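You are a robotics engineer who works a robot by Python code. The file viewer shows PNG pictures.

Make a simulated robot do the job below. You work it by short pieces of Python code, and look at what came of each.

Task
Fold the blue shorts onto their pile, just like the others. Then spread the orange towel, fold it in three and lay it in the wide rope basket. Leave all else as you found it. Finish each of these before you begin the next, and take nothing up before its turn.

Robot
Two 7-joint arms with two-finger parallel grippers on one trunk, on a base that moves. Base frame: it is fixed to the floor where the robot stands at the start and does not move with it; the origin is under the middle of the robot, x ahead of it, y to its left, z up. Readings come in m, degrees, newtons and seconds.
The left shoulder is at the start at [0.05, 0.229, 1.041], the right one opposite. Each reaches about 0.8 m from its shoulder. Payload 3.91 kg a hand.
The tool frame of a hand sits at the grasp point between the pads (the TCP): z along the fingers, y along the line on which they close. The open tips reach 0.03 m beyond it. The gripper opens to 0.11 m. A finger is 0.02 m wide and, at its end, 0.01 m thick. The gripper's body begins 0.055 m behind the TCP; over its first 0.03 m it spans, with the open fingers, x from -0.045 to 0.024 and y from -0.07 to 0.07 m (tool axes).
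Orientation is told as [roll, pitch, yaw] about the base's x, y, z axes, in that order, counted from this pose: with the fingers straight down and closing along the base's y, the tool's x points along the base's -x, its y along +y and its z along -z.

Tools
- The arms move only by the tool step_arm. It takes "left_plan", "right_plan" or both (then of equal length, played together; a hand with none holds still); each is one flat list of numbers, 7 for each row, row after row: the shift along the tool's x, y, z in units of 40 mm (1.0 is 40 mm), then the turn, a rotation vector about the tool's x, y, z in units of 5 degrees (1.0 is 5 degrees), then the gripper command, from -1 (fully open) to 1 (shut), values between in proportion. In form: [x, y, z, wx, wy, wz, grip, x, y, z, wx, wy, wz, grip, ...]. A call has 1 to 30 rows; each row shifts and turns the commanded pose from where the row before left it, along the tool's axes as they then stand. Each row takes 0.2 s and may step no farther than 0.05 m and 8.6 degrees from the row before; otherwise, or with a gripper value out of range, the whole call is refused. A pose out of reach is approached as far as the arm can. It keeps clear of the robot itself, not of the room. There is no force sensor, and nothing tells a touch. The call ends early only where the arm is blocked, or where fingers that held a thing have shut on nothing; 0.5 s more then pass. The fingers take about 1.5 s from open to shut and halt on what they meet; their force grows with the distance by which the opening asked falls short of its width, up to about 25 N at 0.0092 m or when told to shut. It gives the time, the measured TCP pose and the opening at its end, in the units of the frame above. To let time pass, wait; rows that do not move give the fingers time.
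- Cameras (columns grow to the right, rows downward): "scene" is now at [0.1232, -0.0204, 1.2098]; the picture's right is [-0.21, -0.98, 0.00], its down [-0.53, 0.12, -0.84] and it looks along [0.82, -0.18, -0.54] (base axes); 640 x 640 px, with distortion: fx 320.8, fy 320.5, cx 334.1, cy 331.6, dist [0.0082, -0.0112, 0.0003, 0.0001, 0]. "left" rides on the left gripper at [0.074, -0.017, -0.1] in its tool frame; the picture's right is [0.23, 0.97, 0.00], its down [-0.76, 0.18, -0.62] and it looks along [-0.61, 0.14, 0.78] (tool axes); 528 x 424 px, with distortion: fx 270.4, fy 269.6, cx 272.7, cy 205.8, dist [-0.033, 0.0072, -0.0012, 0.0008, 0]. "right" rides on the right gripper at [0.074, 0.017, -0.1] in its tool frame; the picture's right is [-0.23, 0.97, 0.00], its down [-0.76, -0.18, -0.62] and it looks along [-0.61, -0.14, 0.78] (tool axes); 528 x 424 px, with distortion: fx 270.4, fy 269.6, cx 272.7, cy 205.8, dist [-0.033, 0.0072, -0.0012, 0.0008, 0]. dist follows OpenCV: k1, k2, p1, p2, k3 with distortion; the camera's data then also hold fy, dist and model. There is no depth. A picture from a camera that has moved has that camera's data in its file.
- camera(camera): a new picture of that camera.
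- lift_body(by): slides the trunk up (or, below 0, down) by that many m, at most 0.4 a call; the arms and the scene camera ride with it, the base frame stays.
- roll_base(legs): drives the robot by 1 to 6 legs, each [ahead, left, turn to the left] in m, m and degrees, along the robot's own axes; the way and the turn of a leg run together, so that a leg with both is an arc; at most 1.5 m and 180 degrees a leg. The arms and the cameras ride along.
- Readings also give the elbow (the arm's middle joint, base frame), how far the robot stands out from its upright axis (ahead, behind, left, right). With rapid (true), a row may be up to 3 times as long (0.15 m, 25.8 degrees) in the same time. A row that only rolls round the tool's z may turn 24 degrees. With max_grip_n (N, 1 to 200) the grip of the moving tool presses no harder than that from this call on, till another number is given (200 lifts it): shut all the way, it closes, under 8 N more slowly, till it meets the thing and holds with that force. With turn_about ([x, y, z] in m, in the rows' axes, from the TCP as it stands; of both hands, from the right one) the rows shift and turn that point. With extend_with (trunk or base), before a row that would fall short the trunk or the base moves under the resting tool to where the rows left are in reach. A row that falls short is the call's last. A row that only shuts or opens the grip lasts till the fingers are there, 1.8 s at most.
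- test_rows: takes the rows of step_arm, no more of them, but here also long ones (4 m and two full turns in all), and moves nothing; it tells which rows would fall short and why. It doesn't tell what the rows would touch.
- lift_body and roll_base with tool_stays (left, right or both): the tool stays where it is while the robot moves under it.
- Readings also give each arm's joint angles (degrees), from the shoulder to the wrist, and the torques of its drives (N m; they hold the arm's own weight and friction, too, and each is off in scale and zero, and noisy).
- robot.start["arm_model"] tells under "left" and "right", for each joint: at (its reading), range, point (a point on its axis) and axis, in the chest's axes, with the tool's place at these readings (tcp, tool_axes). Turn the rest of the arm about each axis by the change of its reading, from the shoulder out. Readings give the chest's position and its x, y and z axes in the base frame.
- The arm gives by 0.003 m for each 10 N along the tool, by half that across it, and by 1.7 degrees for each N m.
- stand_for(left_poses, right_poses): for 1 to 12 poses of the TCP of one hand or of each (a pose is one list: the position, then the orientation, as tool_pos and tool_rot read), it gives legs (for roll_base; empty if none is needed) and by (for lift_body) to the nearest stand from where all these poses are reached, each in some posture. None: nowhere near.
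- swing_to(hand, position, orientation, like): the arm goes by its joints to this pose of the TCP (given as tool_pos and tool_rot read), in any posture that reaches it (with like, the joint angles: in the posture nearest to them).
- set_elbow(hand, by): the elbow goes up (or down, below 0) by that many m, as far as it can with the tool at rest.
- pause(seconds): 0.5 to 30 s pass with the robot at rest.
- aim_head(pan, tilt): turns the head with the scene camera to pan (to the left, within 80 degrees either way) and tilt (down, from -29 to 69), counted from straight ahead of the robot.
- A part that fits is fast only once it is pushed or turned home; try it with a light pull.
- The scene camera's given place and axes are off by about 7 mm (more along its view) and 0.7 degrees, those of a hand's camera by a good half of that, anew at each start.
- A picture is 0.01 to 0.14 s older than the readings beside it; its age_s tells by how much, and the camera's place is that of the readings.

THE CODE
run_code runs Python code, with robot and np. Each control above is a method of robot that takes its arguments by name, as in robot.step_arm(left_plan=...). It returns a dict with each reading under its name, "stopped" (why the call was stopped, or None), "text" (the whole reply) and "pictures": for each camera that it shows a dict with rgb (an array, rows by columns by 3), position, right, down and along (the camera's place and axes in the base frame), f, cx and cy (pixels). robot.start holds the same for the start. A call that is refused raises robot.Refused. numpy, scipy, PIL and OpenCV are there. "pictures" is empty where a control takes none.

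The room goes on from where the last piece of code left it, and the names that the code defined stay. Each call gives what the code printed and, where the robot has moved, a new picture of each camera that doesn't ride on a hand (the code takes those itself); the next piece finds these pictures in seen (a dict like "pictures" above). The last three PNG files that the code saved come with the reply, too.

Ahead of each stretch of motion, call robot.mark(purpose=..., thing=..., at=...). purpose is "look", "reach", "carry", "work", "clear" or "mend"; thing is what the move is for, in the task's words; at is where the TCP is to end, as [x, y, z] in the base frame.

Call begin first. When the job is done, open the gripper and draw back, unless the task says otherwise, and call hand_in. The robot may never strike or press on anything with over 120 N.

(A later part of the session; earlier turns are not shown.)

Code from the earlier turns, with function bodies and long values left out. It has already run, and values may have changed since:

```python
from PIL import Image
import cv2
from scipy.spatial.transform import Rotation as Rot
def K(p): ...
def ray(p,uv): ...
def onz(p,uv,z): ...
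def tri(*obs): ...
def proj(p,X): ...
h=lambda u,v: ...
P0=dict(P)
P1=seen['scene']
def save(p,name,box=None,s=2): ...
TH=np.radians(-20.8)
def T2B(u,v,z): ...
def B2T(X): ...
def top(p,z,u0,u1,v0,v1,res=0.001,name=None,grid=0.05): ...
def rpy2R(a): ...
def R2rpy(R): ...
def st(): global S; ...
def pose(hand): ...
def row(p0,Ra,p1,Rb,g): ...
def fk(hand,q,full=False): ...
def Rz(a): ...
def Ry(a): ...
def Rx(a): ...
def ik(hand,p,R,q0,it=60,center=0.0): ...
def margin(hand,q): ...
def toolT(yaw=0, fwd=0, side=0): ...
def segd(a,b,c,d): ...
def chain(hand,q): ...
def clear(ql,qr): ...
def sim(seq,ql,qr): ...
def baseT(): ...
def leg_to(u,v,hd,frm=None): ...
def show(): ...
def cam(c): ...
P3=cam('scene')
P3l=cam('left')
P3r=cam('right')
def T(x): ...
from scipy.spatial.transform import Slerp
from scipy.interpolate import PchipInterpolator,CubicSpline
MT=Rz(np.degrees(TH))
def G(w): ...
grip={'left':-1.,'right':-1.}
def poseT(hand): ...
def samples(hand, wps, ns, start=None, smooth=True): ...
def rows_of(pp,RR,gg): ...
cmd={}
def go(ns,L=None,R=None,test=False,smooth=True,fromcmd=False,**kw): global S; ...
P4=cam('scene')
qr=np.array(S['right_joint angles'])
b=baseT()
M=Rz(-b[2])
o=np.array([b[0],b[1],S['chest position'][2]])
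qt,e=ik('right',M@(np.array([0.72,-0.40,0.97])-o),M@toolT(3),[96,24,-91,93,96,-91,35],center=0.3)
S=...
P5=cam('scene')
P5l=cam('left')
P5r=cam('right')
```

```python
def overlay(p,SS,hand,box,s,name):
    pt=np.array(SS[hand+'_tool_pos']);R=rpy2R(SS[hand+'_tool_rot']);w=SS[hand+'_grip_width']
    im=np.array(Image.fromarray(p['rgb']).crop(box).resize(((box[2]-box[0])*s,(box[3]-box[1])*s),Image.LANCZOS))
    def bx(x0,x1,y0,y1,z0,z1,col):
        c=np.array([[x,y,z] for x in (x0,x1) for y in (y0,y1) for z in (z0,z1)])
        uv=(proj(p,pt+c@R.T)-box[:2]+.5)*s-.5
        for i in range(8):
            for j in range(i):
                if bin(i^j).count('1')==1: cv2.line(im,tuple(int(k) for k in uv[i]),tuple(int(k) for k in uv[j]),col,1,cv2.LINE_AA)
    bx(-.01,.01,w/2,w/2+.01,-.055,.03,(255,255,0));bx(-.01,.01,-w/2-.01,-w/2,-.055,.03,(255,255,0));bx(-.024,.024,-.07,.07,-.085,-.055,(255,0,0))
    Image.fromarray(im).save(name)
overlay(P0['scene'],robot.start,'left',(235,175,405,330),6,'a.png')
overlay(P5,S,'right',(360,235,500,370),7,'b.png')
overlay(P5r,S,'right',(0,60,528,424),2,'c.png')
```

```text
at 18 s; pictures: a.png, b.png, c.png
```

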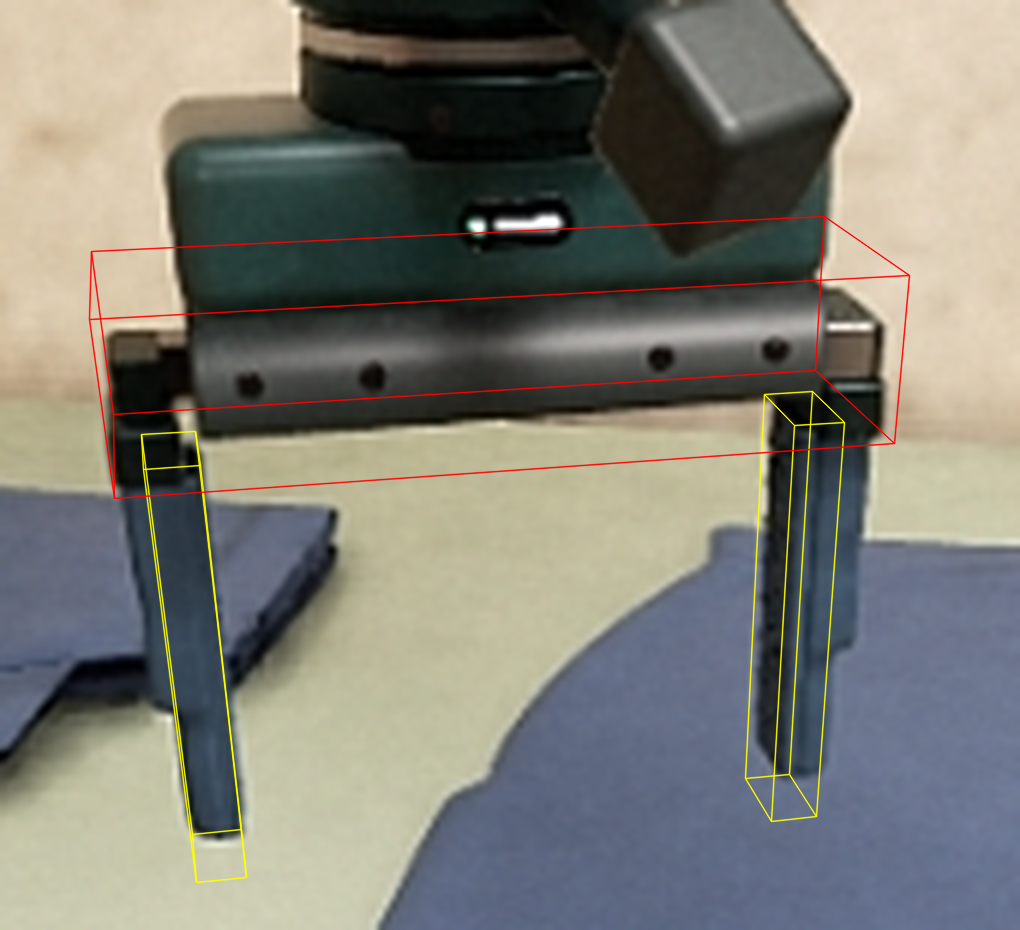

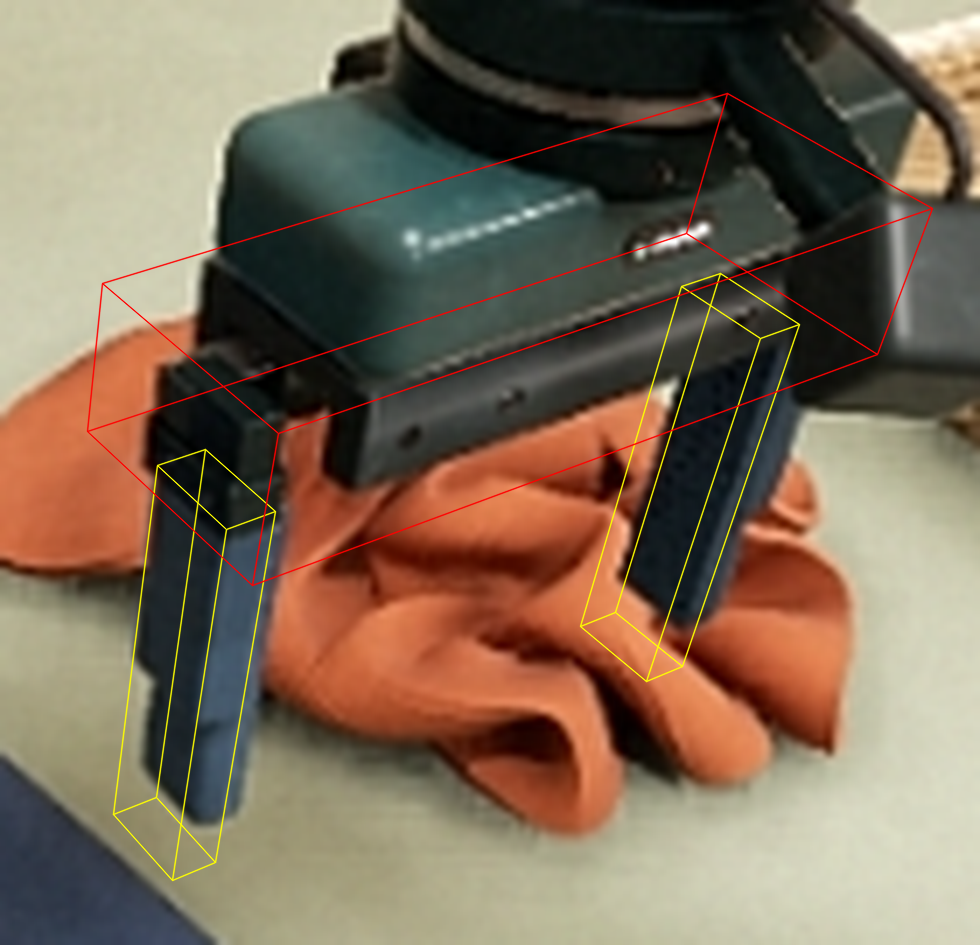

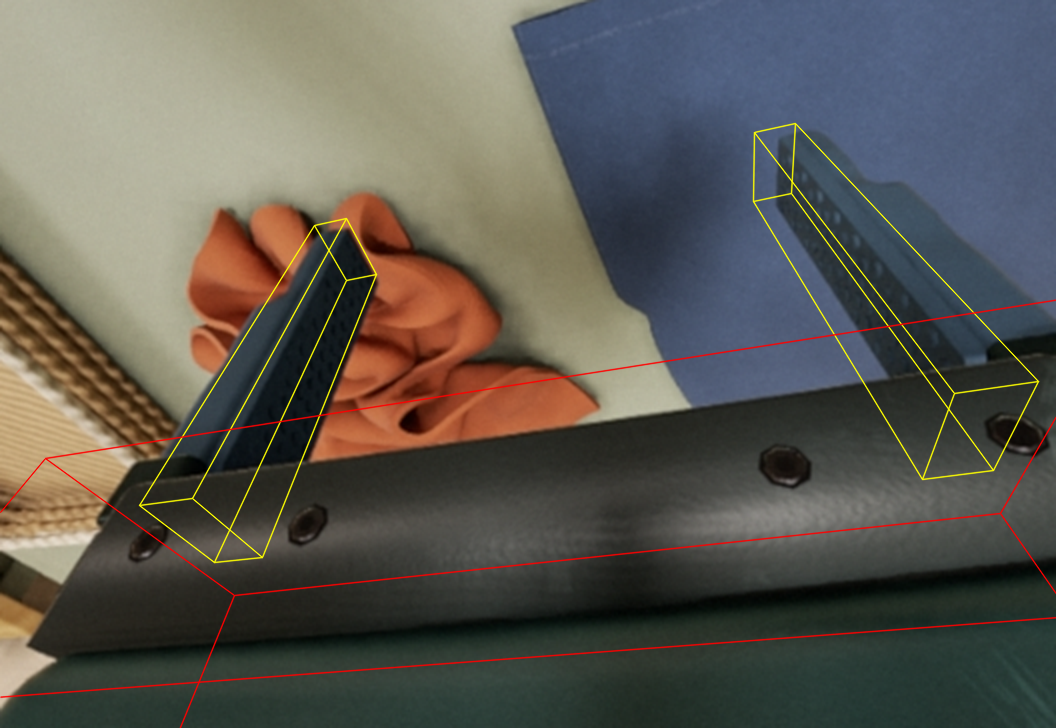

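```python
from scipy.optimize import least_squares
S5=S
def corr(p,x,od=None):
    Rc=np.stack([p['right'],p['down'],p['along']],1)
    q=dict(p);pos=p['position']+Rc@x[:3];Rn=Rc@Rot.from_rotvec(x[3:6]).as_matrix()
    if od is not None:
        c=od[3];Rr=Rot.from_rotvec([0,0,od[2]]).as_matrix();pos=Rr@(pos-c)+c+np.array([od[0],od[1],0]);Rn=Rr@Rn
    q['position']=pos;q['right'],q['down'],q['along']=Rn.T;return q
# observations: (camera, picture, stand, name, pixel)
OBS=[]
def ob(c,p,stand,**kw):
    for n,uv in kw.items(): OBS.append((c,p,stand,n,np.array(uv,float)))
ob('scene',P0['scene'],0,hemL=h(582,690),hemLi=h(848,706),hemRi=h(917,709),hemR=h(1207,720),crotch=h(853,620),band=h(951,541),tip=h(1099,597),cornerL=h(132,700),backL=h(443,483))
ob('left',P0['left'],0,hemL=h(528,435),hemLi=h(163,277),hemRi=h(50,227))
ob('right',P0['right'],0,hemLi=h(821,472),hemRi=h(735,467),hemR=h(373,454))
ob('scene',P1,0,hemL=(39,449),hemR=(356,343))
ob('scene',P3,1,hemL=h(588,935),hemLi=h(981,1088),hemRi=h(1100,1134),crotch=h(1026,876),seam=h(1018,702),band=h(1222,736),backL=h(562,523))
ob('left',P3l,1,crotch=h(514,234),seam=h(486,471),tip=h(82,271))
ob('right',P3r,1,hemR=h(655,191),tip=h(682,480))
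ob('scene',P4,2,hemLi=h(425,1030),hemRi=h(527,973),hemR=h(845,798),crotch=h(409,797),seam=h(352,634),band=h(521,577),tip=h(694,618))
ob('left',P5l,2,seam=h(930,283),band=h(553,212))
ob('right',P5r,2,hemR=h(513,146),tip=h(600,528))
stands=[np.zeros(3),T2B(0.311,-0.016,0),T2B(0.371,-0.0875,0)]
# fingertip marks: (camera,picture,readings,hand,tool point,pixel)
FT=[]
def ft(c,p,SS,hand,sx,sy,uv): FT.append((c,p,np.array(SS[hand+'_tool_pos']),rpy2R(SS[hand+'_tool_rot']),hand,np.array([sx*0.01,sy*SS[hand+'_grip_width']/2,0.03]),np.array(uv,float)))
ft('scene',P0['scene'],robot.start,'left',1,-1,(235+778/6-.5,175+775/6-.5));ft('scene',P0['scene'],robot.start,'left',1,1,(235+243/6-.5,175+835/6-.5))
ft('scene',P5,S5,'left',1,1,(200+372/8-.5,180+600/8-.5));ft('scene',P5,S5,'left',1,-1,(200+603/8-.5,180+537/8-.5))
ft('scene',P5,S5,'right',1,1,(360+275/8-.5,250+812/8-.5));ft('scene',P5,S5,'right',1,-1,(360+778/8-.5,250+600/8-.5))
ft('left',P5l,S5,'left',1,-1,h(441,267));ft('left',P5l,S5,'left',1,1,h(675,315));ft('left',P5l,S5,'left',-1,1,h(651,372))
ft('left',P0['left'],robot.start,'left',1,-1,h(341,247));ft('left',P0['left'],robot.start,'left',-1,-1,h(341,316));ft('left',P0['left'],robot.start,'left',1,1,h(761,334));ft('left',P0['left'],robot.start,'left',-1,1,h(732,386))
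ft('right',P5r,S5,'right',1,-1,h(348,349));ft('right',P5r,S5,'right',-1,-1,h(377,403));ft('right',P5r,S5,'right',1,1,h(779,259));ft('right',P5r,S5,'right',-1,1,h(778,327))
names=sorted({o[3] for o in OBS});CI={'scene':0,'left':1,'right':2}
X0=[tri(*[(o[1],o[4]) for o in OBS if o[3]==n])[0] if sum(o[3]==n for o in OBS)>1 else onz(*[(o[1],o[4]) for o in OBS if o[3]==n][0],0.82) for n in names]
flat=dict(hemLi=(0.003,0.0015),hemRi=(0.003,0.0015),crotch=(0.003,0.002),seam=(0.004,0.002),hemL=(0.005,0.004),hemR=(0.005,0.004),cornerL=(0,0.001),backL=(0,0.001))
def unpack(x): return x[:18].reshape(3,6),x[18:24].reshape(2,3),x[24],x[25:31].reshape(2,3),x[31:].reshape(-1,3)
def resid(x):
    C,O,zt,TO,X=unpack(x);r=[]
    for c,p,s,n,uv in OBS:
        od=None if s==2 else list(O[s])+[stands[s]]
        r+=list((proj(corr(p,C[CI[c]],od),X[names.index(n)])[0]-uv)/1.0)
    for c,p,pt,R,hand,loc,uv in FT:
        if c=='scene': r+=list((proj(corr(p,C[0]),pt+R@loc+TO[CI[hand]-1])[0]-uv)/2.0)
        else: r+=list((proj(corr(p,C[CI[c]]),pt+R@loc)[0]-uv)/1.5)
    r+=list(C[0]/np.r_[.004,.004,.007,[.008]*3]);r+=list(C[1]/np.r_[.003,.003,.004,[.005]*3]);r+=list(C[2]/np.r_[.003,.003,.004,[.005]*3])
    r+=list((O/np.array([.005,.005,.01])).ravel());r+=list(TO.ravel()/0.002)
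    for n,(dz,sg) in flat.items(): r.append((X[names.index(n)][2]-zt-dz)/sg)
    return np.array(r)
sol=least_squares(resid,np.r_[np.zeros(24),0.82,np.zeros(6),np.ravel(X0)],loss='soft_l1',x_scale=0.01)
C,O,zt,TO,X=unpack(sol.x);print(C,O,zt,TO,np.sqrt(np.mean(sol.fun**2)),sep='\n')
print('sd z',np.sqrt(np.linalg.inv(sol.jac.T@sol.jac)[24,24]))
for n,x in zip(names,X): print(n,B2T(x))
CAL={c:C[i].copy() for c,i in CI.items()}
def cam(c): return corr(robot.camera(camera=c)['pictures'][c],CAL[c])
```

```text
[[-0.0002  0.0056  0.006  -0.008  -0.007   0.0024]
 [-0.0019  0.0016  0.006   0.0023 -0.002   0.0058]
 [-0.0029 -0.0039  0.0068 -0.0059 -0.0022  0.002 ]]
[[-0.0072  0.0008  0.0149]
 [ 0.0009  0.0017  0.0098]]
0.7961630922814613
[[ 0.0002  0.0015  0.0001]
 [-0.0001 -0.0003  0.0003]]
0.6626864948393059
sd z 0.0020289864241349077
backL [1.3093 0.6938 0.7962]
band [ 1.1292 -0.2585  0.8045]
cornerL [0.5645 0.6854 0.7962]
crotch [ 0.8621 -0.0859  0.7978]
hemL [0.647  0.2101 0.8052]
hemLi [ 0.6713 -0.0672  0.7992]
hemR [ 0.7016 -0.4153  0.801 ]
hemRi [ 0.6777 -0.1358  0.7984]
seam [ 1.107  -0.0626  0.8025]
tip [ 0.9708 -0.4097  0.8021]
at 18 s; pictures: none, as the robot has not moved
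```

```python
ZT=0.797
robot.mark(purpose='reach',thing='blue shorts',at=list(T2B(0.728,-0.401,0.827)))
go([7],L=[([1.093,-0.267,0.862],toolT(4,14),G(0.06))],R=[([0.728,-0.401,0.86],toolT(5),G(0.06))])
show()
P6l=cam('left');P6r=cam('right');P6=cam('scene')
save(P6l,'a.png');save(P6r,'b.png');top(P6,ZT+0.003,0.55,1.25,-0.6,0.3,0.0008,'c.png');
```

```text
stopped: None | t 20.3 | base [  0.3708  -0.0875 -43.2   ] chest z 1.1021 head [17.9, 41.9]
left [ 1.0923 -0.2679  0.8613] rpyT [ -0.7 -14.    4. ] w 0.0602 q [93.2, 31.2, -113.8, 45.2, -84.5, 68.9, -117.8] tq [18.09, 1.39, 2.8, -0.57, -0.25, -0.02, -0.04]
right [ 0.7281 -0.4013  0.859 ] rpyT [0.1 0.2 5. ] w 0.0595 q [88.3, 8.3, -97.5, 79.1, 90.0, -82.1, 22.7] tq [15.13, 0.71, 6.37, 0.08, 0.06, -0.04, -0.04]
at 20 s; pictures: scene, a.png, b.png, c.png
```

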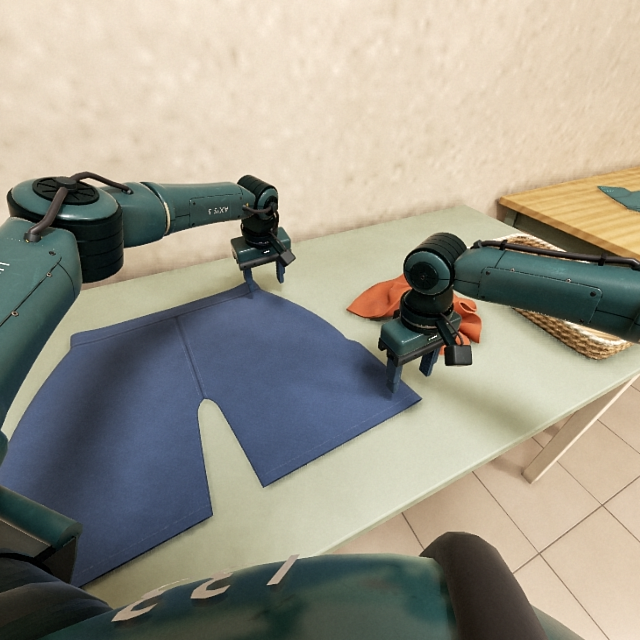

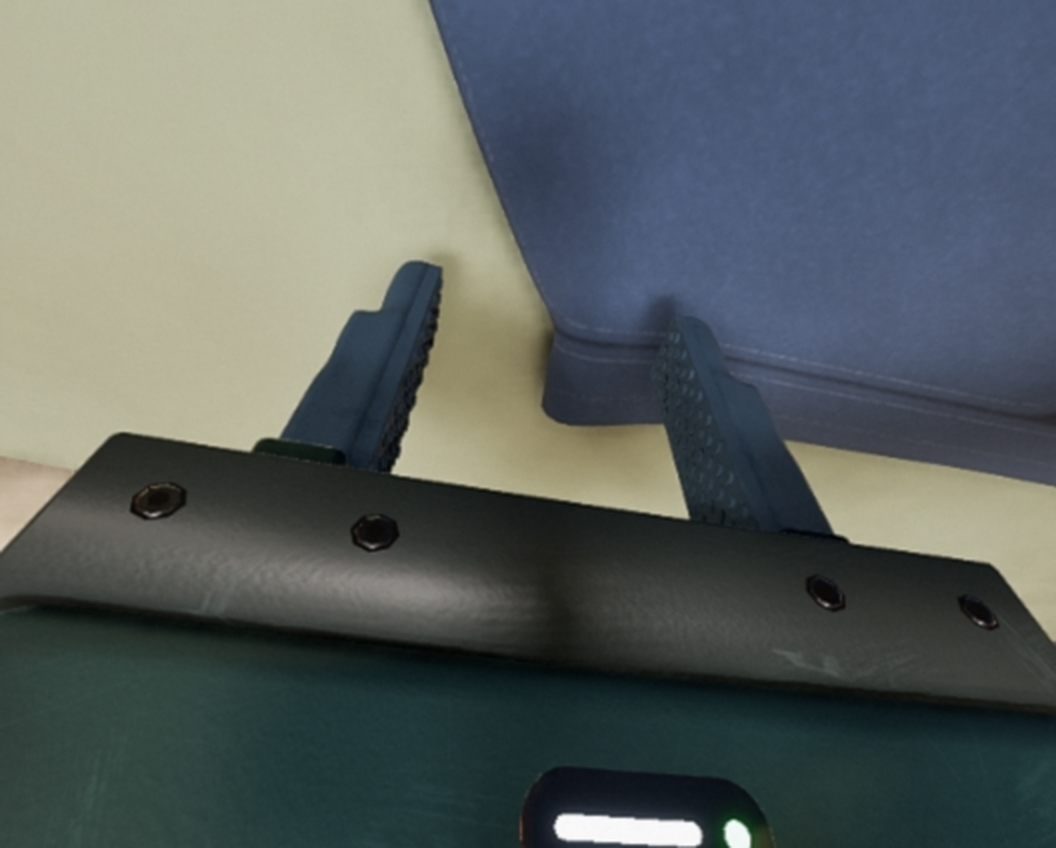

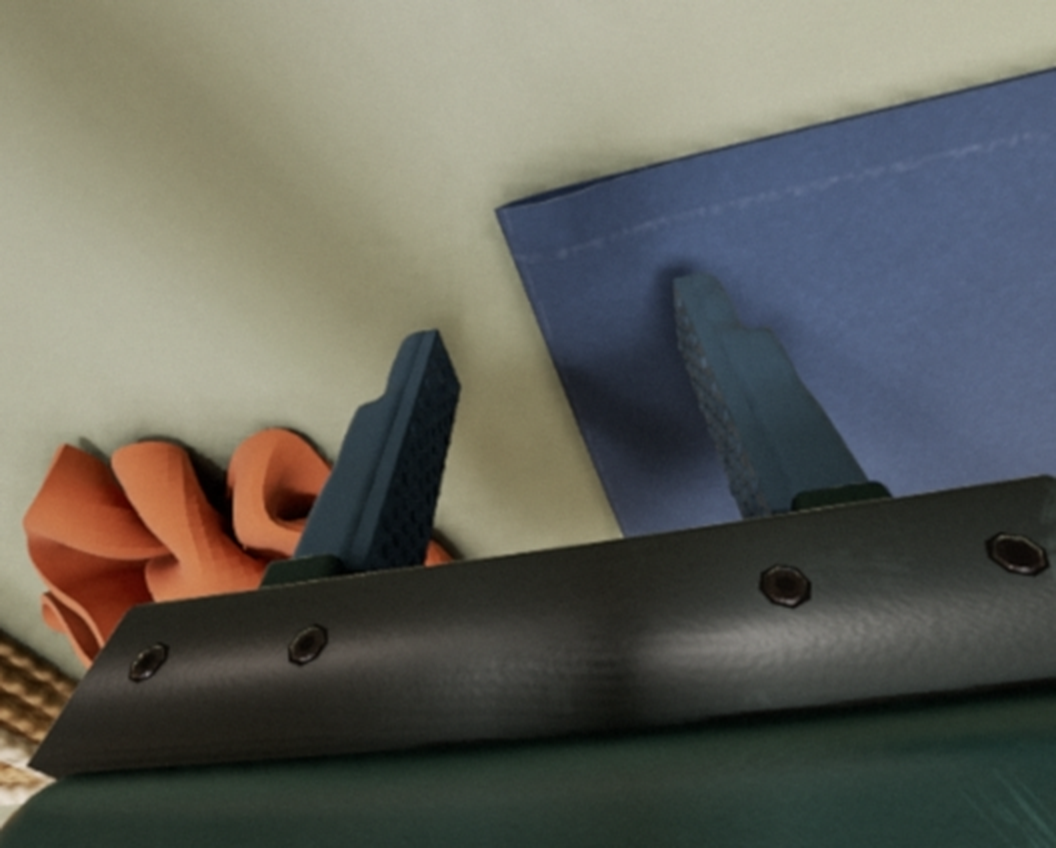

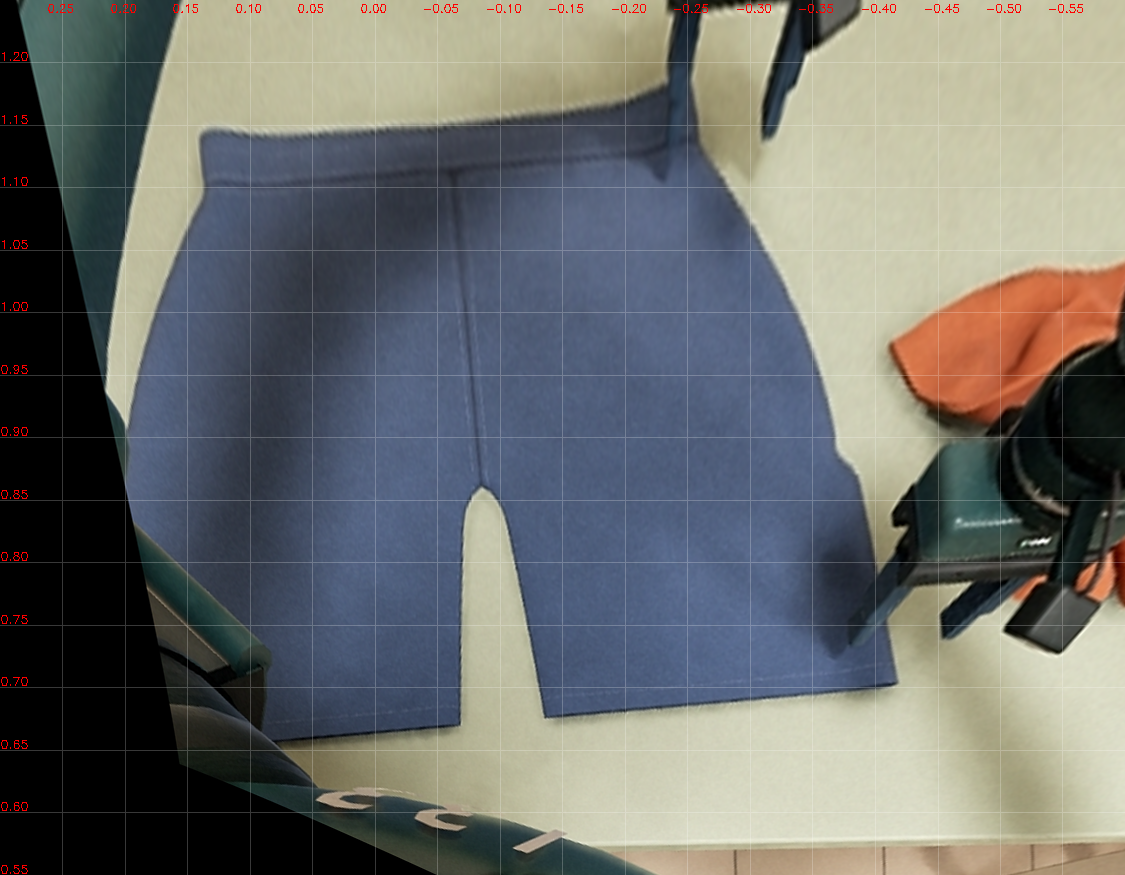

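```python
c5l=corr(P5l,CAL['left']);c5r=corr(P5r,CAL['right'])
print('hemR',T(tri((c5r,h(513,146)),(P6r,h(496,209)))),T(tri((P6,h(845,798)),(P6r,h(496,209)))))
print('band',T(tri((c5l,h(553,212)),(P6l,h(555,329)))),T(tri((P6,h(521,577)),(P6l,h(555,329)))))
def sweep(a,b,box,zs):
    out=[]
    for z in zs:
        A=top(a,z,*box,0.0005,grid=0).astype('f4').mean(2);B=top(b,z,*box,0.0005,grid=0).astype('f4').mean(2)
        f=lambda I:cv2.GaussianBlur(I,(0,0),1.2)-cv2.GaussianBlur(I,(0,0),6)
        A=f(A)[10:-10,10:-10];B=f(B)[10:-10,10:-10];out.append((A*B).sum()/np.sqrt((A*A).sum()*(B*B).sum()))
    i=int(np.argmax(out));return zs[i],out[i]
zs=np.arange(0.785,0.83,0.001)
print('right hem',sweep(c5r,P6r,(0.675,0.72,-0.36,-0.29),zs))
print('left cloth',sweep(c5l,P6l,(1.03,1.09,-0.26,-0.16),zs),sweep(c5l,P6l,(1.09,1.135,-0.2,-0.13),zs))
```

```text
hemR (array([ 0.7022, -0.4151,  0.7996]), [0.0, 0.0]) (array([ 0.6998, -0.4144,  0.8057]), [0.0005, 0.0005])
band (array([ 1.1333, -0.2585,  0.7968]), [0.0002, 0.0002]) (array([ 1.1284, -0.259 ,  0.8044]), [0.0019, 0.0019])
right hem (np.float64(0.796), np.float32(0.960533))
left cloth (np.float64(0.796), np.float32(0.16034977)) (np.float64(0.797), np.float32(0.9461876))
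at 20 s; pictures: none, as the robot has not moved
```

```python
go([5],L=[([1.093,-0.267,0.8245],toolT(4,14),None)],R=[([0.728,-0.401,0.823],toolT(5),None)])
show()
save(cam('left'),'a.png');save(cam('right'),'b.png')
```

```text
stopped: None | t 21.7 | base [  0.3708  -0.0875 -43.2   ] chest z 1.1027 head [17.9, 41.9]
left [ 1.0936 -0.2666  0.8307] rpyT [ -0.9 -14.    4.1] w 0.0602 q [89.2, 29.8, -113.3, 41.9, -84.5, 66.0, -119.0] tq [10.88, 0.39, 2.0, 0.25, 0.55, -0.02, 0.01]
right [ 0.7276 -0.4003  0.8294] rpyT [ 0.3 -0.5  5. ] w 0.0592 q [85.0, 8.0, -98.8, 78.0, 87.3, -79.3, 22.4] tq [9.48, -0.34, 3.15, 0.07, -0.09, 0.23, -0.02]
at 22 s; pictures: scene, a.png, b.png
```

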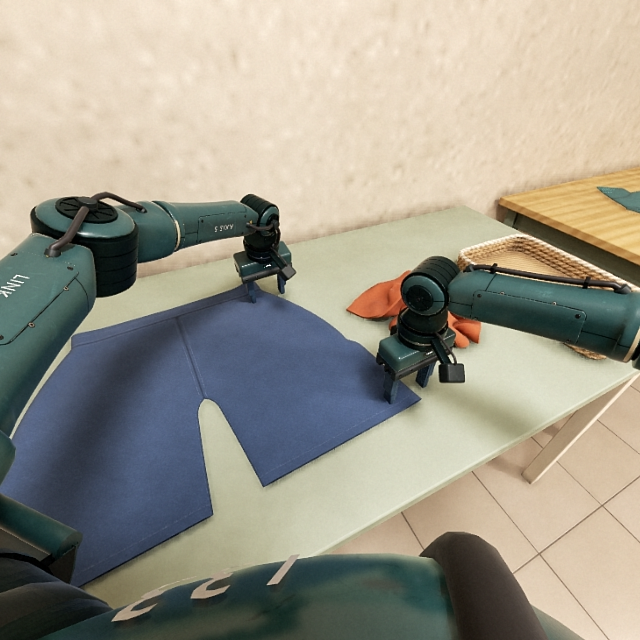

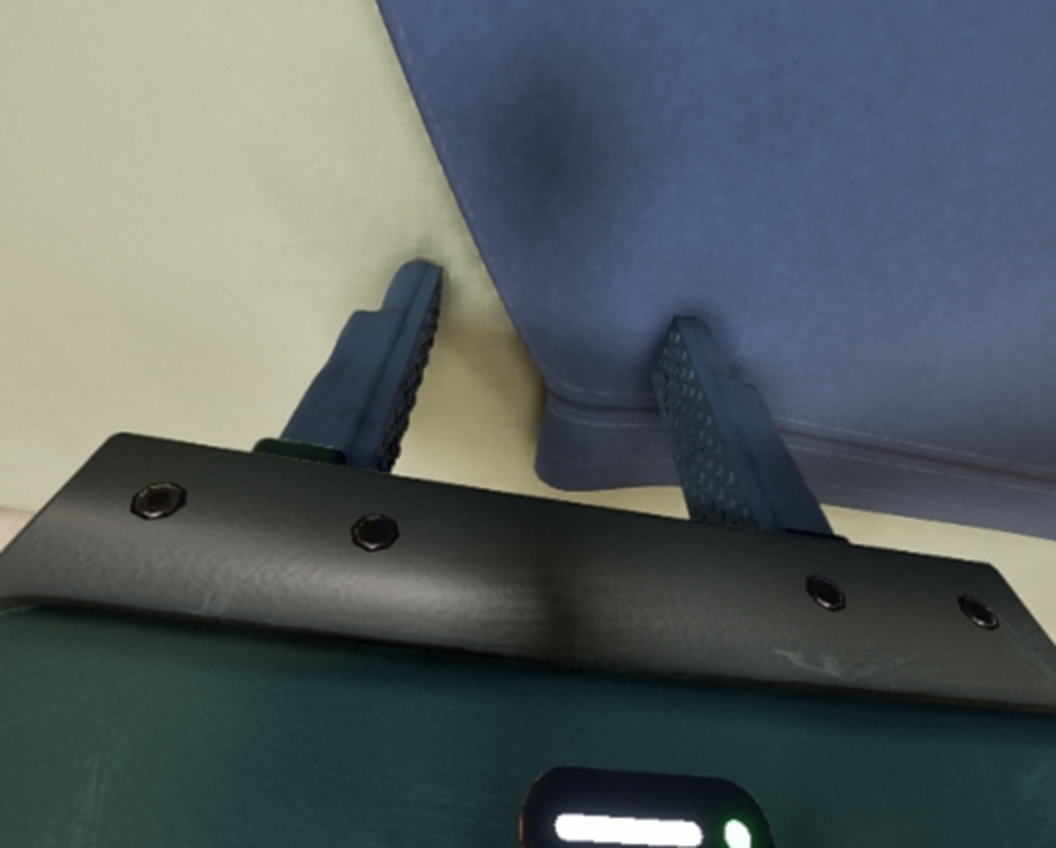

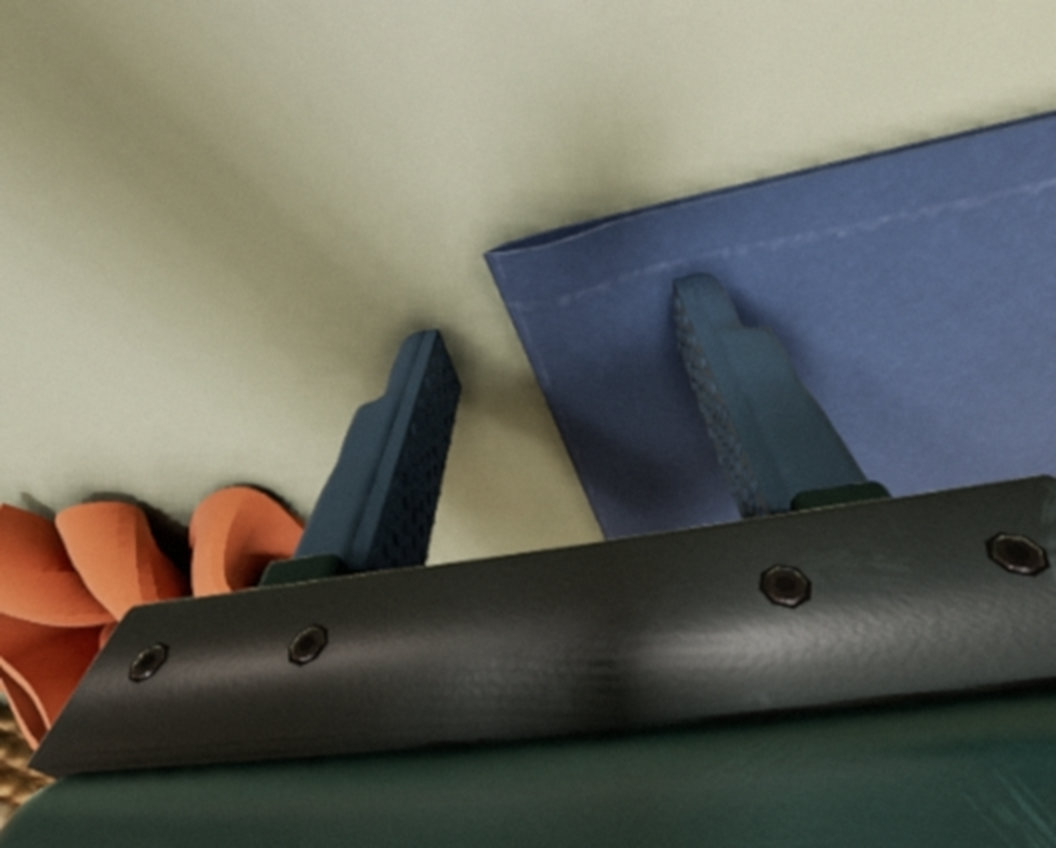

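```python
robot.mark(purpose='work',thing='blue shorts',at=list(T2B(0.726,-0.375,0.829)))
yl=cmd['left'][1][:,1];yr=cmd['right'][1][:,1]
go([2],L=[(cmd['left'][0]+yl*0.007,None,G(0.046))],R=[(cmd['right'][0]+yr*0.007,None,G(0.046))],fromcmd=True,smooth=False)
show()
```

```text
stopped: None | t 22.4 | base [  0.3709  -0.0875 -43.2   ] chest z 1.1023 head [17.9, 41.9]
left [ 1.0931 -0.2604  0.8307] rpyT [ -0.9 -14.1   4. ] w 0.0458 q [89.8, 31.5, -113.7, 44.6, -85.1, 65.6, -118.1] tq [11.37, 0.99, 2.11, 0.39, 0.49, -0.02, 0.02]
right [ 0.7275 -0.3942  0.8294] rpyT [ 0.5 -0.4  5. ] w 0.0458 q [85.0, 7.6, -98.6, 78.5, 87.3, -79.4, 23.3] tq [10.13, -1.25, 2.77, 0.66, -0.19, 0.14, 0.03]
at 22 s; pictures: scene
```

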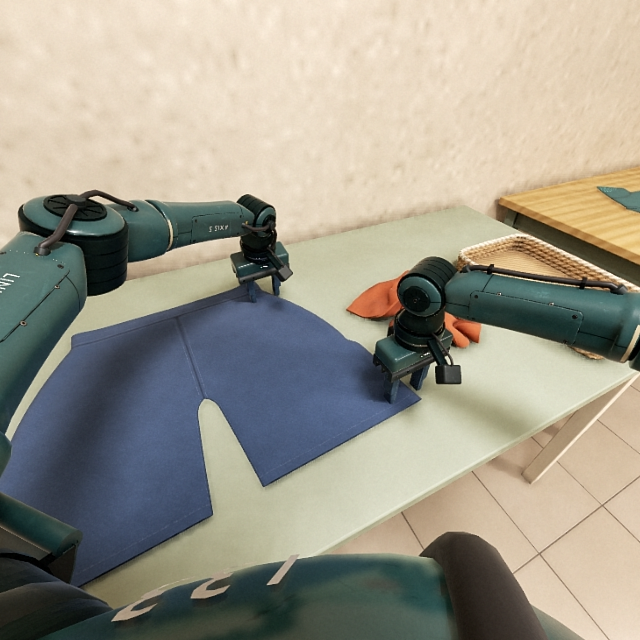

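```python
up=np.array([0,0,1.])
go([2,6,2],L=[(cmd['left'][0]+yl*0.005+up*0.003,None,G(0.035)),(cmd['left'][0]+yl*0.019+up*0.003,None,1),(None,None,1)],
   R=[(cmd['right'][0]+yr*0.005+up*0.003,None,G(0.035)),(cmd['right'][0]+yr*0.019+up*0.003,None,1),(None,None,1)],fromcmd=True,smooth=False)
show()
save(cam('left'),'a.png');save(cam('right'),'b.png')
```

```text
stopped: None | t 24.4 | base [  0.3708  -0.0875 -43.2   ] chest z 1.1023 head [17.9, 41.9]
left [ 1.0908 -0.2428  0.8308] rpyT [ -1.4 -14.1   4.3] w 0.0074 q [92.1, 35.7, -116.6, 51.2, -84.7, 63.8, -115.8] tq [12.63, 2.39, 2.23, -1.05, -0.15, 0.39, -0.04]
right [ 0.7266 -0.3755  0.83  ] rpyT [-0.2 -0.3  4.9] w 0.008 q [85.8, 5.9, -99.8, 80.2, 87.3, -79.2, 26.8] tq [11.66, -0.9, 4.39, 0.45, 0.31, 0.06, 0.03]
at 24 s; pictures: scene, a.png, b.png
```

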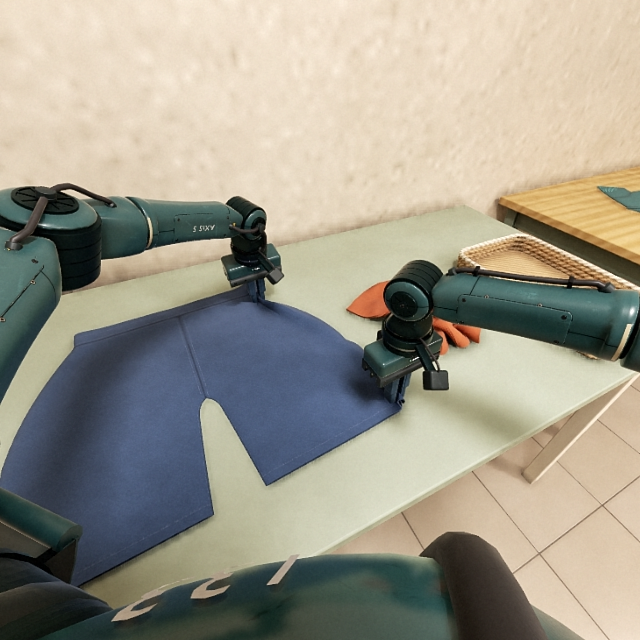

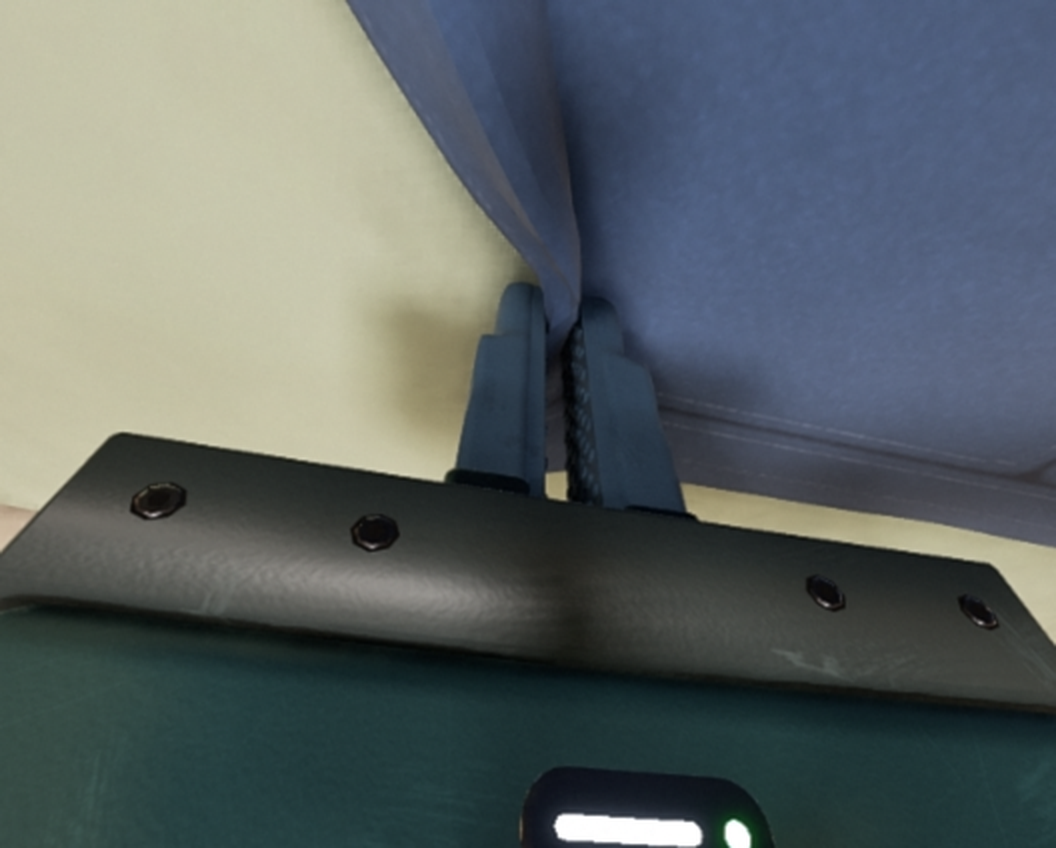

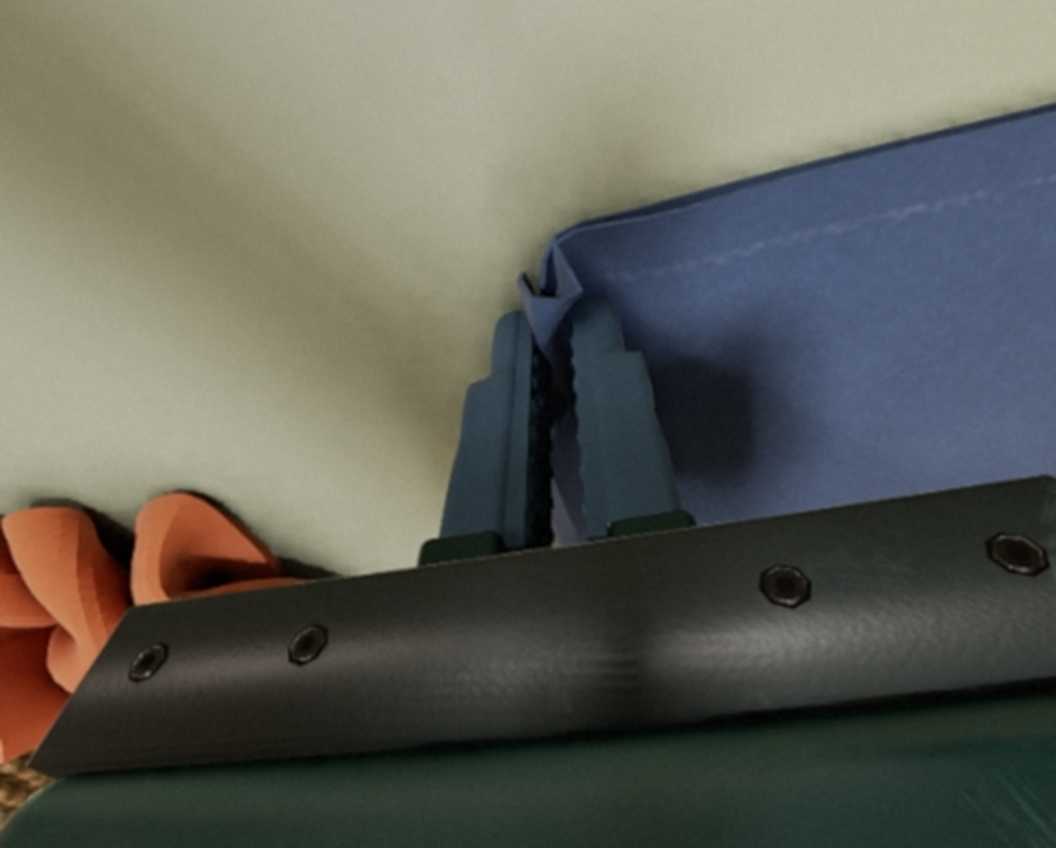

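```python
c0=np.array([0.861,-0.0865,0]);ang=5.3;ea=Rz(ang)[:,0];eb=Rz(ang)[:,1]
def CL(a,b,z): return c0+ea*a+eb*b+up*z
for hd in ['left','right']:
    d=poseT(hd)[0]-c0;print(hd,d@ea,d@eb)
ql=np.array(S['left_joint angles']);qr=np.array(S['right_joint angles'])
b=baseT()
for tr,extra,dh in [(0.29,0,0),(0.26,0.08,0),(0.26,0.06,10)]:
    b0=(b[0],b[1],b[2],1.10);e=b[:2]+eb[:2]*(tr+extra);b1=(e[0],e[1],b[2]+dh,1.10)
    print(b1)
    sim([('up',b0,(CL(0.214,-tr/2,0.92),toolT(5,14,0)),(CL(-0.155,-0.15,1.02),toolT(5,0,0))),
     ('dn',b1,(CL(0.214,0.175,0.84),toolT(5,14,0)),(CL(-0.16,0.27,0.84),toolT(5,0,0))),
     ('dn',b1,(CL(0.214,0.19,0.84),toolT(5,14,-30)),(CL(-0.16,0.285,0.84),toolT(5,0,-30))),
     ('off',b1,(CL(0.214,0.24,0.87),toolT(5,14,-30)),(CL(-0.16,0.33,0.87),toolT(5,0,-30)))],ql,qr)
```

```text
left 0.21438465317232516 -0.17682990115254846
right -0.16053487388455182 -0.27530425431847516
(np.float64(0.34405884958521654), np.float64(0.20124663789898778), np.float64(-43.2), 1.1)
up L e=0.000 q=[  98   45 -104   63  -94   78 -114] m=37 R e=0.000 q=[108  -6 -89  83 108 -92  41] m=17 clear=0.288
dn L e=0.000 q=[  86   50  -99   67 -100   72 -112] m=43 R e=0.000 q=[ 83 -23 -98  82  84 -84  57] m=0 clear=0.185
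dn L e=0.000 q=[  73   67  -85   78  -88   46 -119] m=53 R e=0.210 q=[  73  -23  -99   71   65 -115   61] m=0 clear=0.264
off L e=0.000 q=[  72   76  -80   84  -86   50 -123] m=49 R e=0.287 q=[  80  -23  -98   70   75 -115   67] m=0 clear=0.278
(np.float64(0.33944032021288845), np.float64(0.2510328728082169), np.float64(-43.2), 1.1)
up L e=0.000 q=[  98   48 -104   66  -94   78 -113] m=37 R e=0.000 q=[108  -6 -89  83 108 -92  41] m=17 clear=0.296
dn L e=0.000 q=[  86   40  -99   56  -99   72 -113] m=43 R e=0.000 q=[  87  -16 -100   85   88  -81   53] m=7 clear=0.207
dn L e=0.000 q=[  75   59  -85   72  -90   47 -117] m=55 R e=0.125 q=[  78  -23 -101   74   69 -110   58] m=0 clear=0.236
off L e=0.000 q=[  74   68  -81   80  -89   51 -118] m=54 R e=0.202 q=[  82  -23  -98   73   74 -113   62] m=0 clear=0.254
(np.float64(0.34128773196181966), np.float64(0.23111837884452524), np.float64(-33.2), 1.1)
up L e=0.000 q=[  98   48 -104   66  -94   78 -113] m=37 R e=0.000 q=[108  -6 -89  83 108 -92  41] m=17 clear=0.296
dn L e=0.000 q=[  85   24  -98   41  -97   72 -121] m=39 R e=0.000 q=[  88   -9 -101   92   88  -79   63] m=14 clear=0.191
dn L e=0.000 q=[  76   44  -84   62  -89   50 -123] m=49 R e=0.060 q=[  84  -23 -104   77   78 -107   67] m=0 clear=0.190
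off L e=0.000 q=[  76   53  -81   71  -89   54 -123] m=49 R e=0.140 q=[  86  -23 -100   74   81 -111   69] m=0 clear=0.219
at 24 s; pictures: none, as the robot has not moved
```

```python
for b1 in [(0.36,0.27,-28,1.10),(0.365,0.30,-30,1.10),(0.365,0.27,-22,1.10)]:
    print(b1)
    sim([('up',b0,(CL(0.214,-0.125,0.93),toolT(5,14,-20)),(CL(-0.155,-0.16,1.02),toolT(5,0,0))),
     ('ov',b1,(CL(0.214,0.135,0.93),toolT(5,14,-20)),(CL(-0.155,0.10,1.02),toolT(5,0,0))),
     ('dn',b1,(CL(0.214,0.19,0.84),toolT(5,14,-30)),(CL(-0.16,0.285,0.84),toolT(5,0,-25))),
     ('off',b1,(CL(0.214,0.24,0.87),toolT(5,14,-30)),(CL(-0.16,0.33,0.87),toolT(5,0,-15)))],ql,qr)
```

```text
(0.36, 0.27, -28, 1.1)
up L e=0.000 q=[  96   60  -98   76  -89   64 -113] m=49 R e=0.000 q=[108  -5 -89  83 108 -92  39] m=18 clear=0.334
ov L e=0.000 q=[  90   12  -91   33  -87   66 -124] m=31 R e=0.000 q=[110  29 -94 101 108 -92  39] m=23 clear=0.319
dn L e=0.000 q=[  78   30  -87   55  -90   50 -121] m=51 R e=0.000 q=[  95  -15 -110   94   89  -93   75] m=8 clear=0.190
off L e=0.000 q=[  79   40  -84   66  -91   53 -119] m=53 R e=0.000 q=[  96  -15 -102   95   92  -90   75] m=8 clear=0.197
(0.365, 0.3, -30, 1.1)
up L e=0.000 q=[  96   60  -98   76  -89   64 -113] m=49 R e=0.000 q=[108  -5 -89  83 108 -92  39] m=18 clear=0.334
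ov L e=0.000 q=[  90   10  -91   30  -88   66 -123] m=28 R e=0.000 q=[109  30 -95  99 107 -92  34] m=23 clear=0.321
dn L e=0.000 q=[  79   29  -88   54  -91   49 -118] m=52 R e=0.000 q=[  96  -11 -110   97   88  -92   73] m=12 clear=0.206
off L e=0.000 q=[  80   39  -85   67  -92   53 -115] m=57 R e=0.000 q=[  97  -11 -103   98   92  -89   74] m=12 clear=0.213
(0.365, 0.27, -22, 1.1)
up L e=0.000 q=[  96   60  -98   76  -89   64 -113] m=49 R e=0.000 q=[108  -5 -89  83 108 -92  39] m=18 clear=0.334
ov L e=0.006 q=[  90   -5  -84   12  -89   67 -135] m=10 R e=0.000 q=[111  38 -95 108 108 -93  43] m=22 clear=0.291
dn L e=0.000 q=[  77   18  -83   45  -90   52 -127] m=41 R e=0.000 q=[  96   -9 -111  100   91  -92   80] m=14 clear=0.182
off L e=0.000 q=[  79   29  -83   59  -91   55 -123] m=49 R e=0.000 q=[  97   -9 -104  100   94  -89   81] m=14 clear=0.200
at 24 s; pictures: none, as the robot has not moved
```

```python
robot.mark(purpose='work',thing='blue shorts',at=list(MT@CL(-0.16,0.28,0.84)))
go([4,6],L=[(CL(0.214,-0.165,0.875),toolT(5,14,-6),None),(CL(0.214,-0.122,0.935),toolT(5,14,-20),None)],
   R=[(CL(-0.16,-0.25,0.91),toolT(5),None),(CL(-0.157,-0.16,1.025),toolT(5),None)],fromcmd=True)
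show()
save(cam('scene'),'a.png');save(cam('left'),'b.png',s=1);save(cam('right'),'c.png',s=1)
```

```text
stopped: None | t 27.0 | base [  0.3709  -0.0876 -43.2   ] chest z 1.1017 head [17.9, 41.9]
left [ 1.0853 -0.1877  0.9347] rpyT [-21.5 -11.2   9.8] w 0.0032 q [103.8, 60.0, -109.9, 75.6, -82.9, 60.0, -114.6] tq [13.13, -2.5, 5.04, -0.5, -0.03, -0.44, 0.0]
right [ 0.7192 -0.2596  1.0249] rpyT [-0.2 -0.1  4.9] w 0.0035 q [104.5, -5.3, -84.6, 82.5, 103.6, -95.8, 41.1] tq [12.15, 2.67, 6.34, -1.25, 0.03, -0.01, -0.06]
at 27 s; pictures: scene, a.png, b.png, c.png
```

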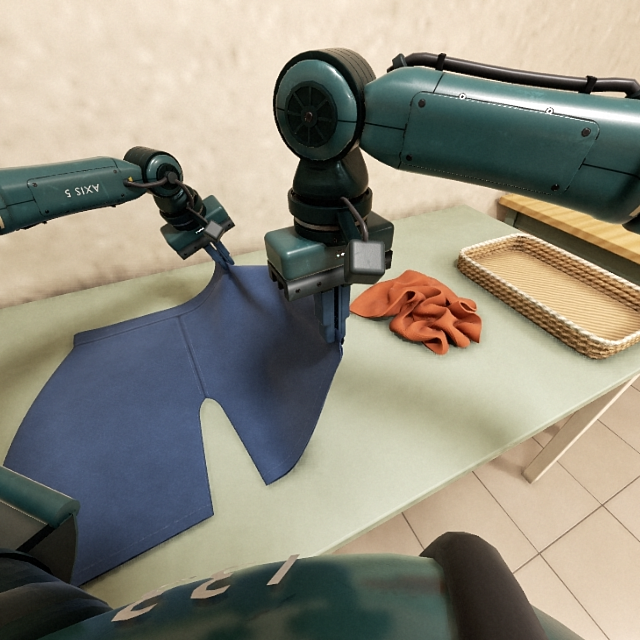

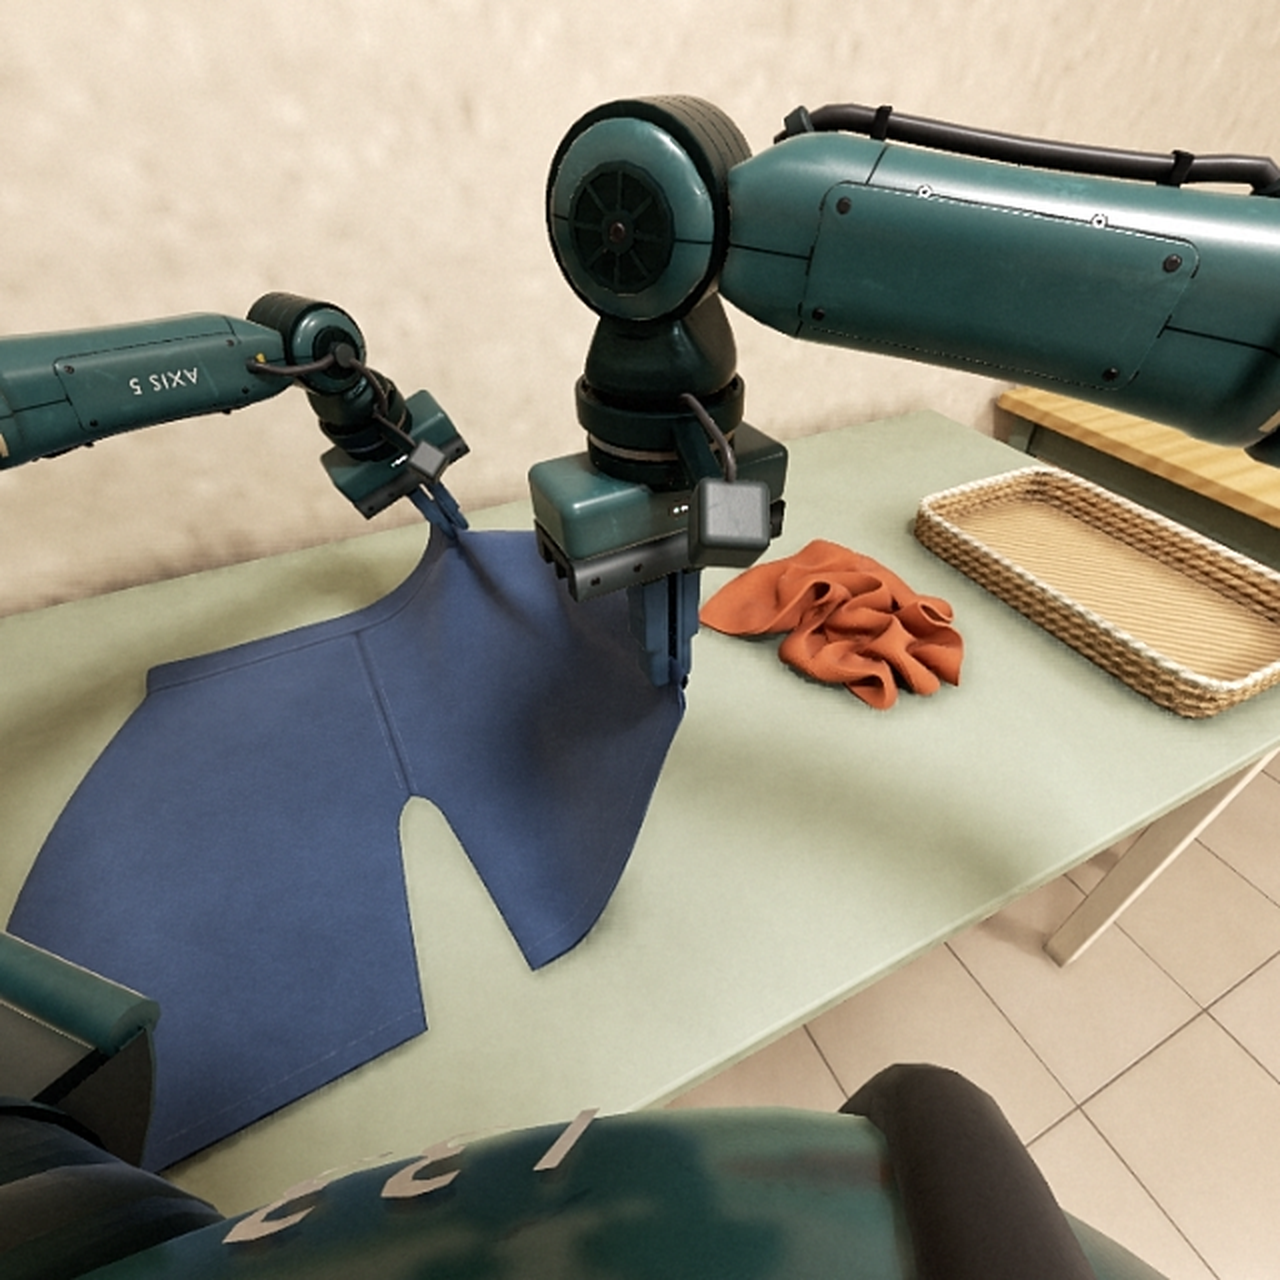

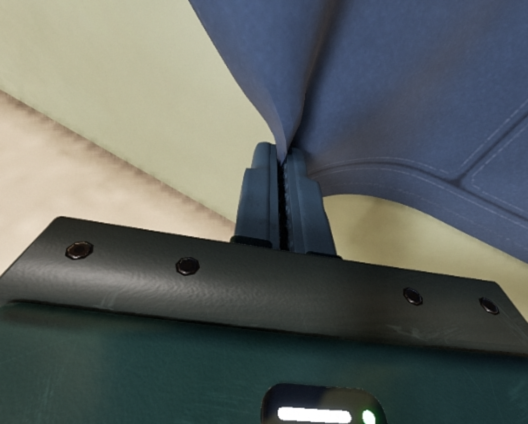

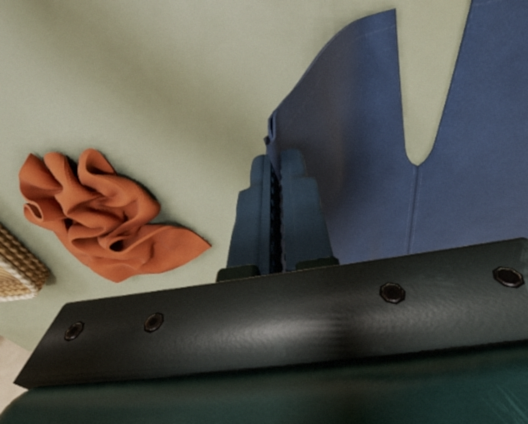

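```python
def sync():
    for hd in ['left','right']: cmd[hd]=poseT(hd)
b=baseT();e=b[:2]+eb[:2]*0.245
S=robot.roll_base(legs=[leg_to(e[0],e[1],b[2])]);show()
save(cam('scene'),'a.png',s=1)
S=robot.roll_base(legs=[leg_to(0.36,0.28,-29)],tool_stays='both');show();sync()
P7=cam('scene');save(P7,'b.png');top(P7,0.802,0.55,1.25,-0.3,0.65,0.0008,'c.png');
```

```text
stopped: None | t 29.8 | base [  0.3445   0.1481 -42.8   ] chest z 1.1018 head [17.9, 41.9]
left [1.0635 0.0601 0.935 ] rpyT [-22.  -11.3  10.4] w 0.0032 q [103.7, 60.3, -109.8, 76.0, -83.0, 59.6, -114.6] tq [13.05, -1.1, 5.3, -0.27, -0.09, -0.52, -0.02]
right [ 0.6971 -0.0156  1.0254] rpyT [-0.2 -0.1  5.4] w 0.0035 q [104.5, -5.2, -84.6, 82.6, 103.6, -95.8, 41.1] tq [12.59, 2.09, 6.21, -1.26, 0.04, -0.11, 0.04]
stopped: None | t 33.3 | base [  0.3545   0.2753 -29.2   ] chest z 1.1017 head [17.9, 41.9]
left [1.061  0.0517 0.9345] rpyT [-22.  -11.3  10.3] w 0.0032 q [92.9, 8.2, -100.2, 27.1, -77.2, 63.6, -124.9] tq [19.88, 1.49, 2.71, -0.34, 0.0, -0.57, 0.01]
right [ 0.6955 -0.0213  1.0249] rpyT [-0.4  0.   5.3] w 0.0035 q [102.0, 30.4, -84.6, 99.4, 101.9, -99.7, 36.0] tq [13.68, -0.24, 6.34, -1.3, 0.1, -0.17, -0.03]
at 33 s; pictures: scene, a.png, b.png, c.png
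```

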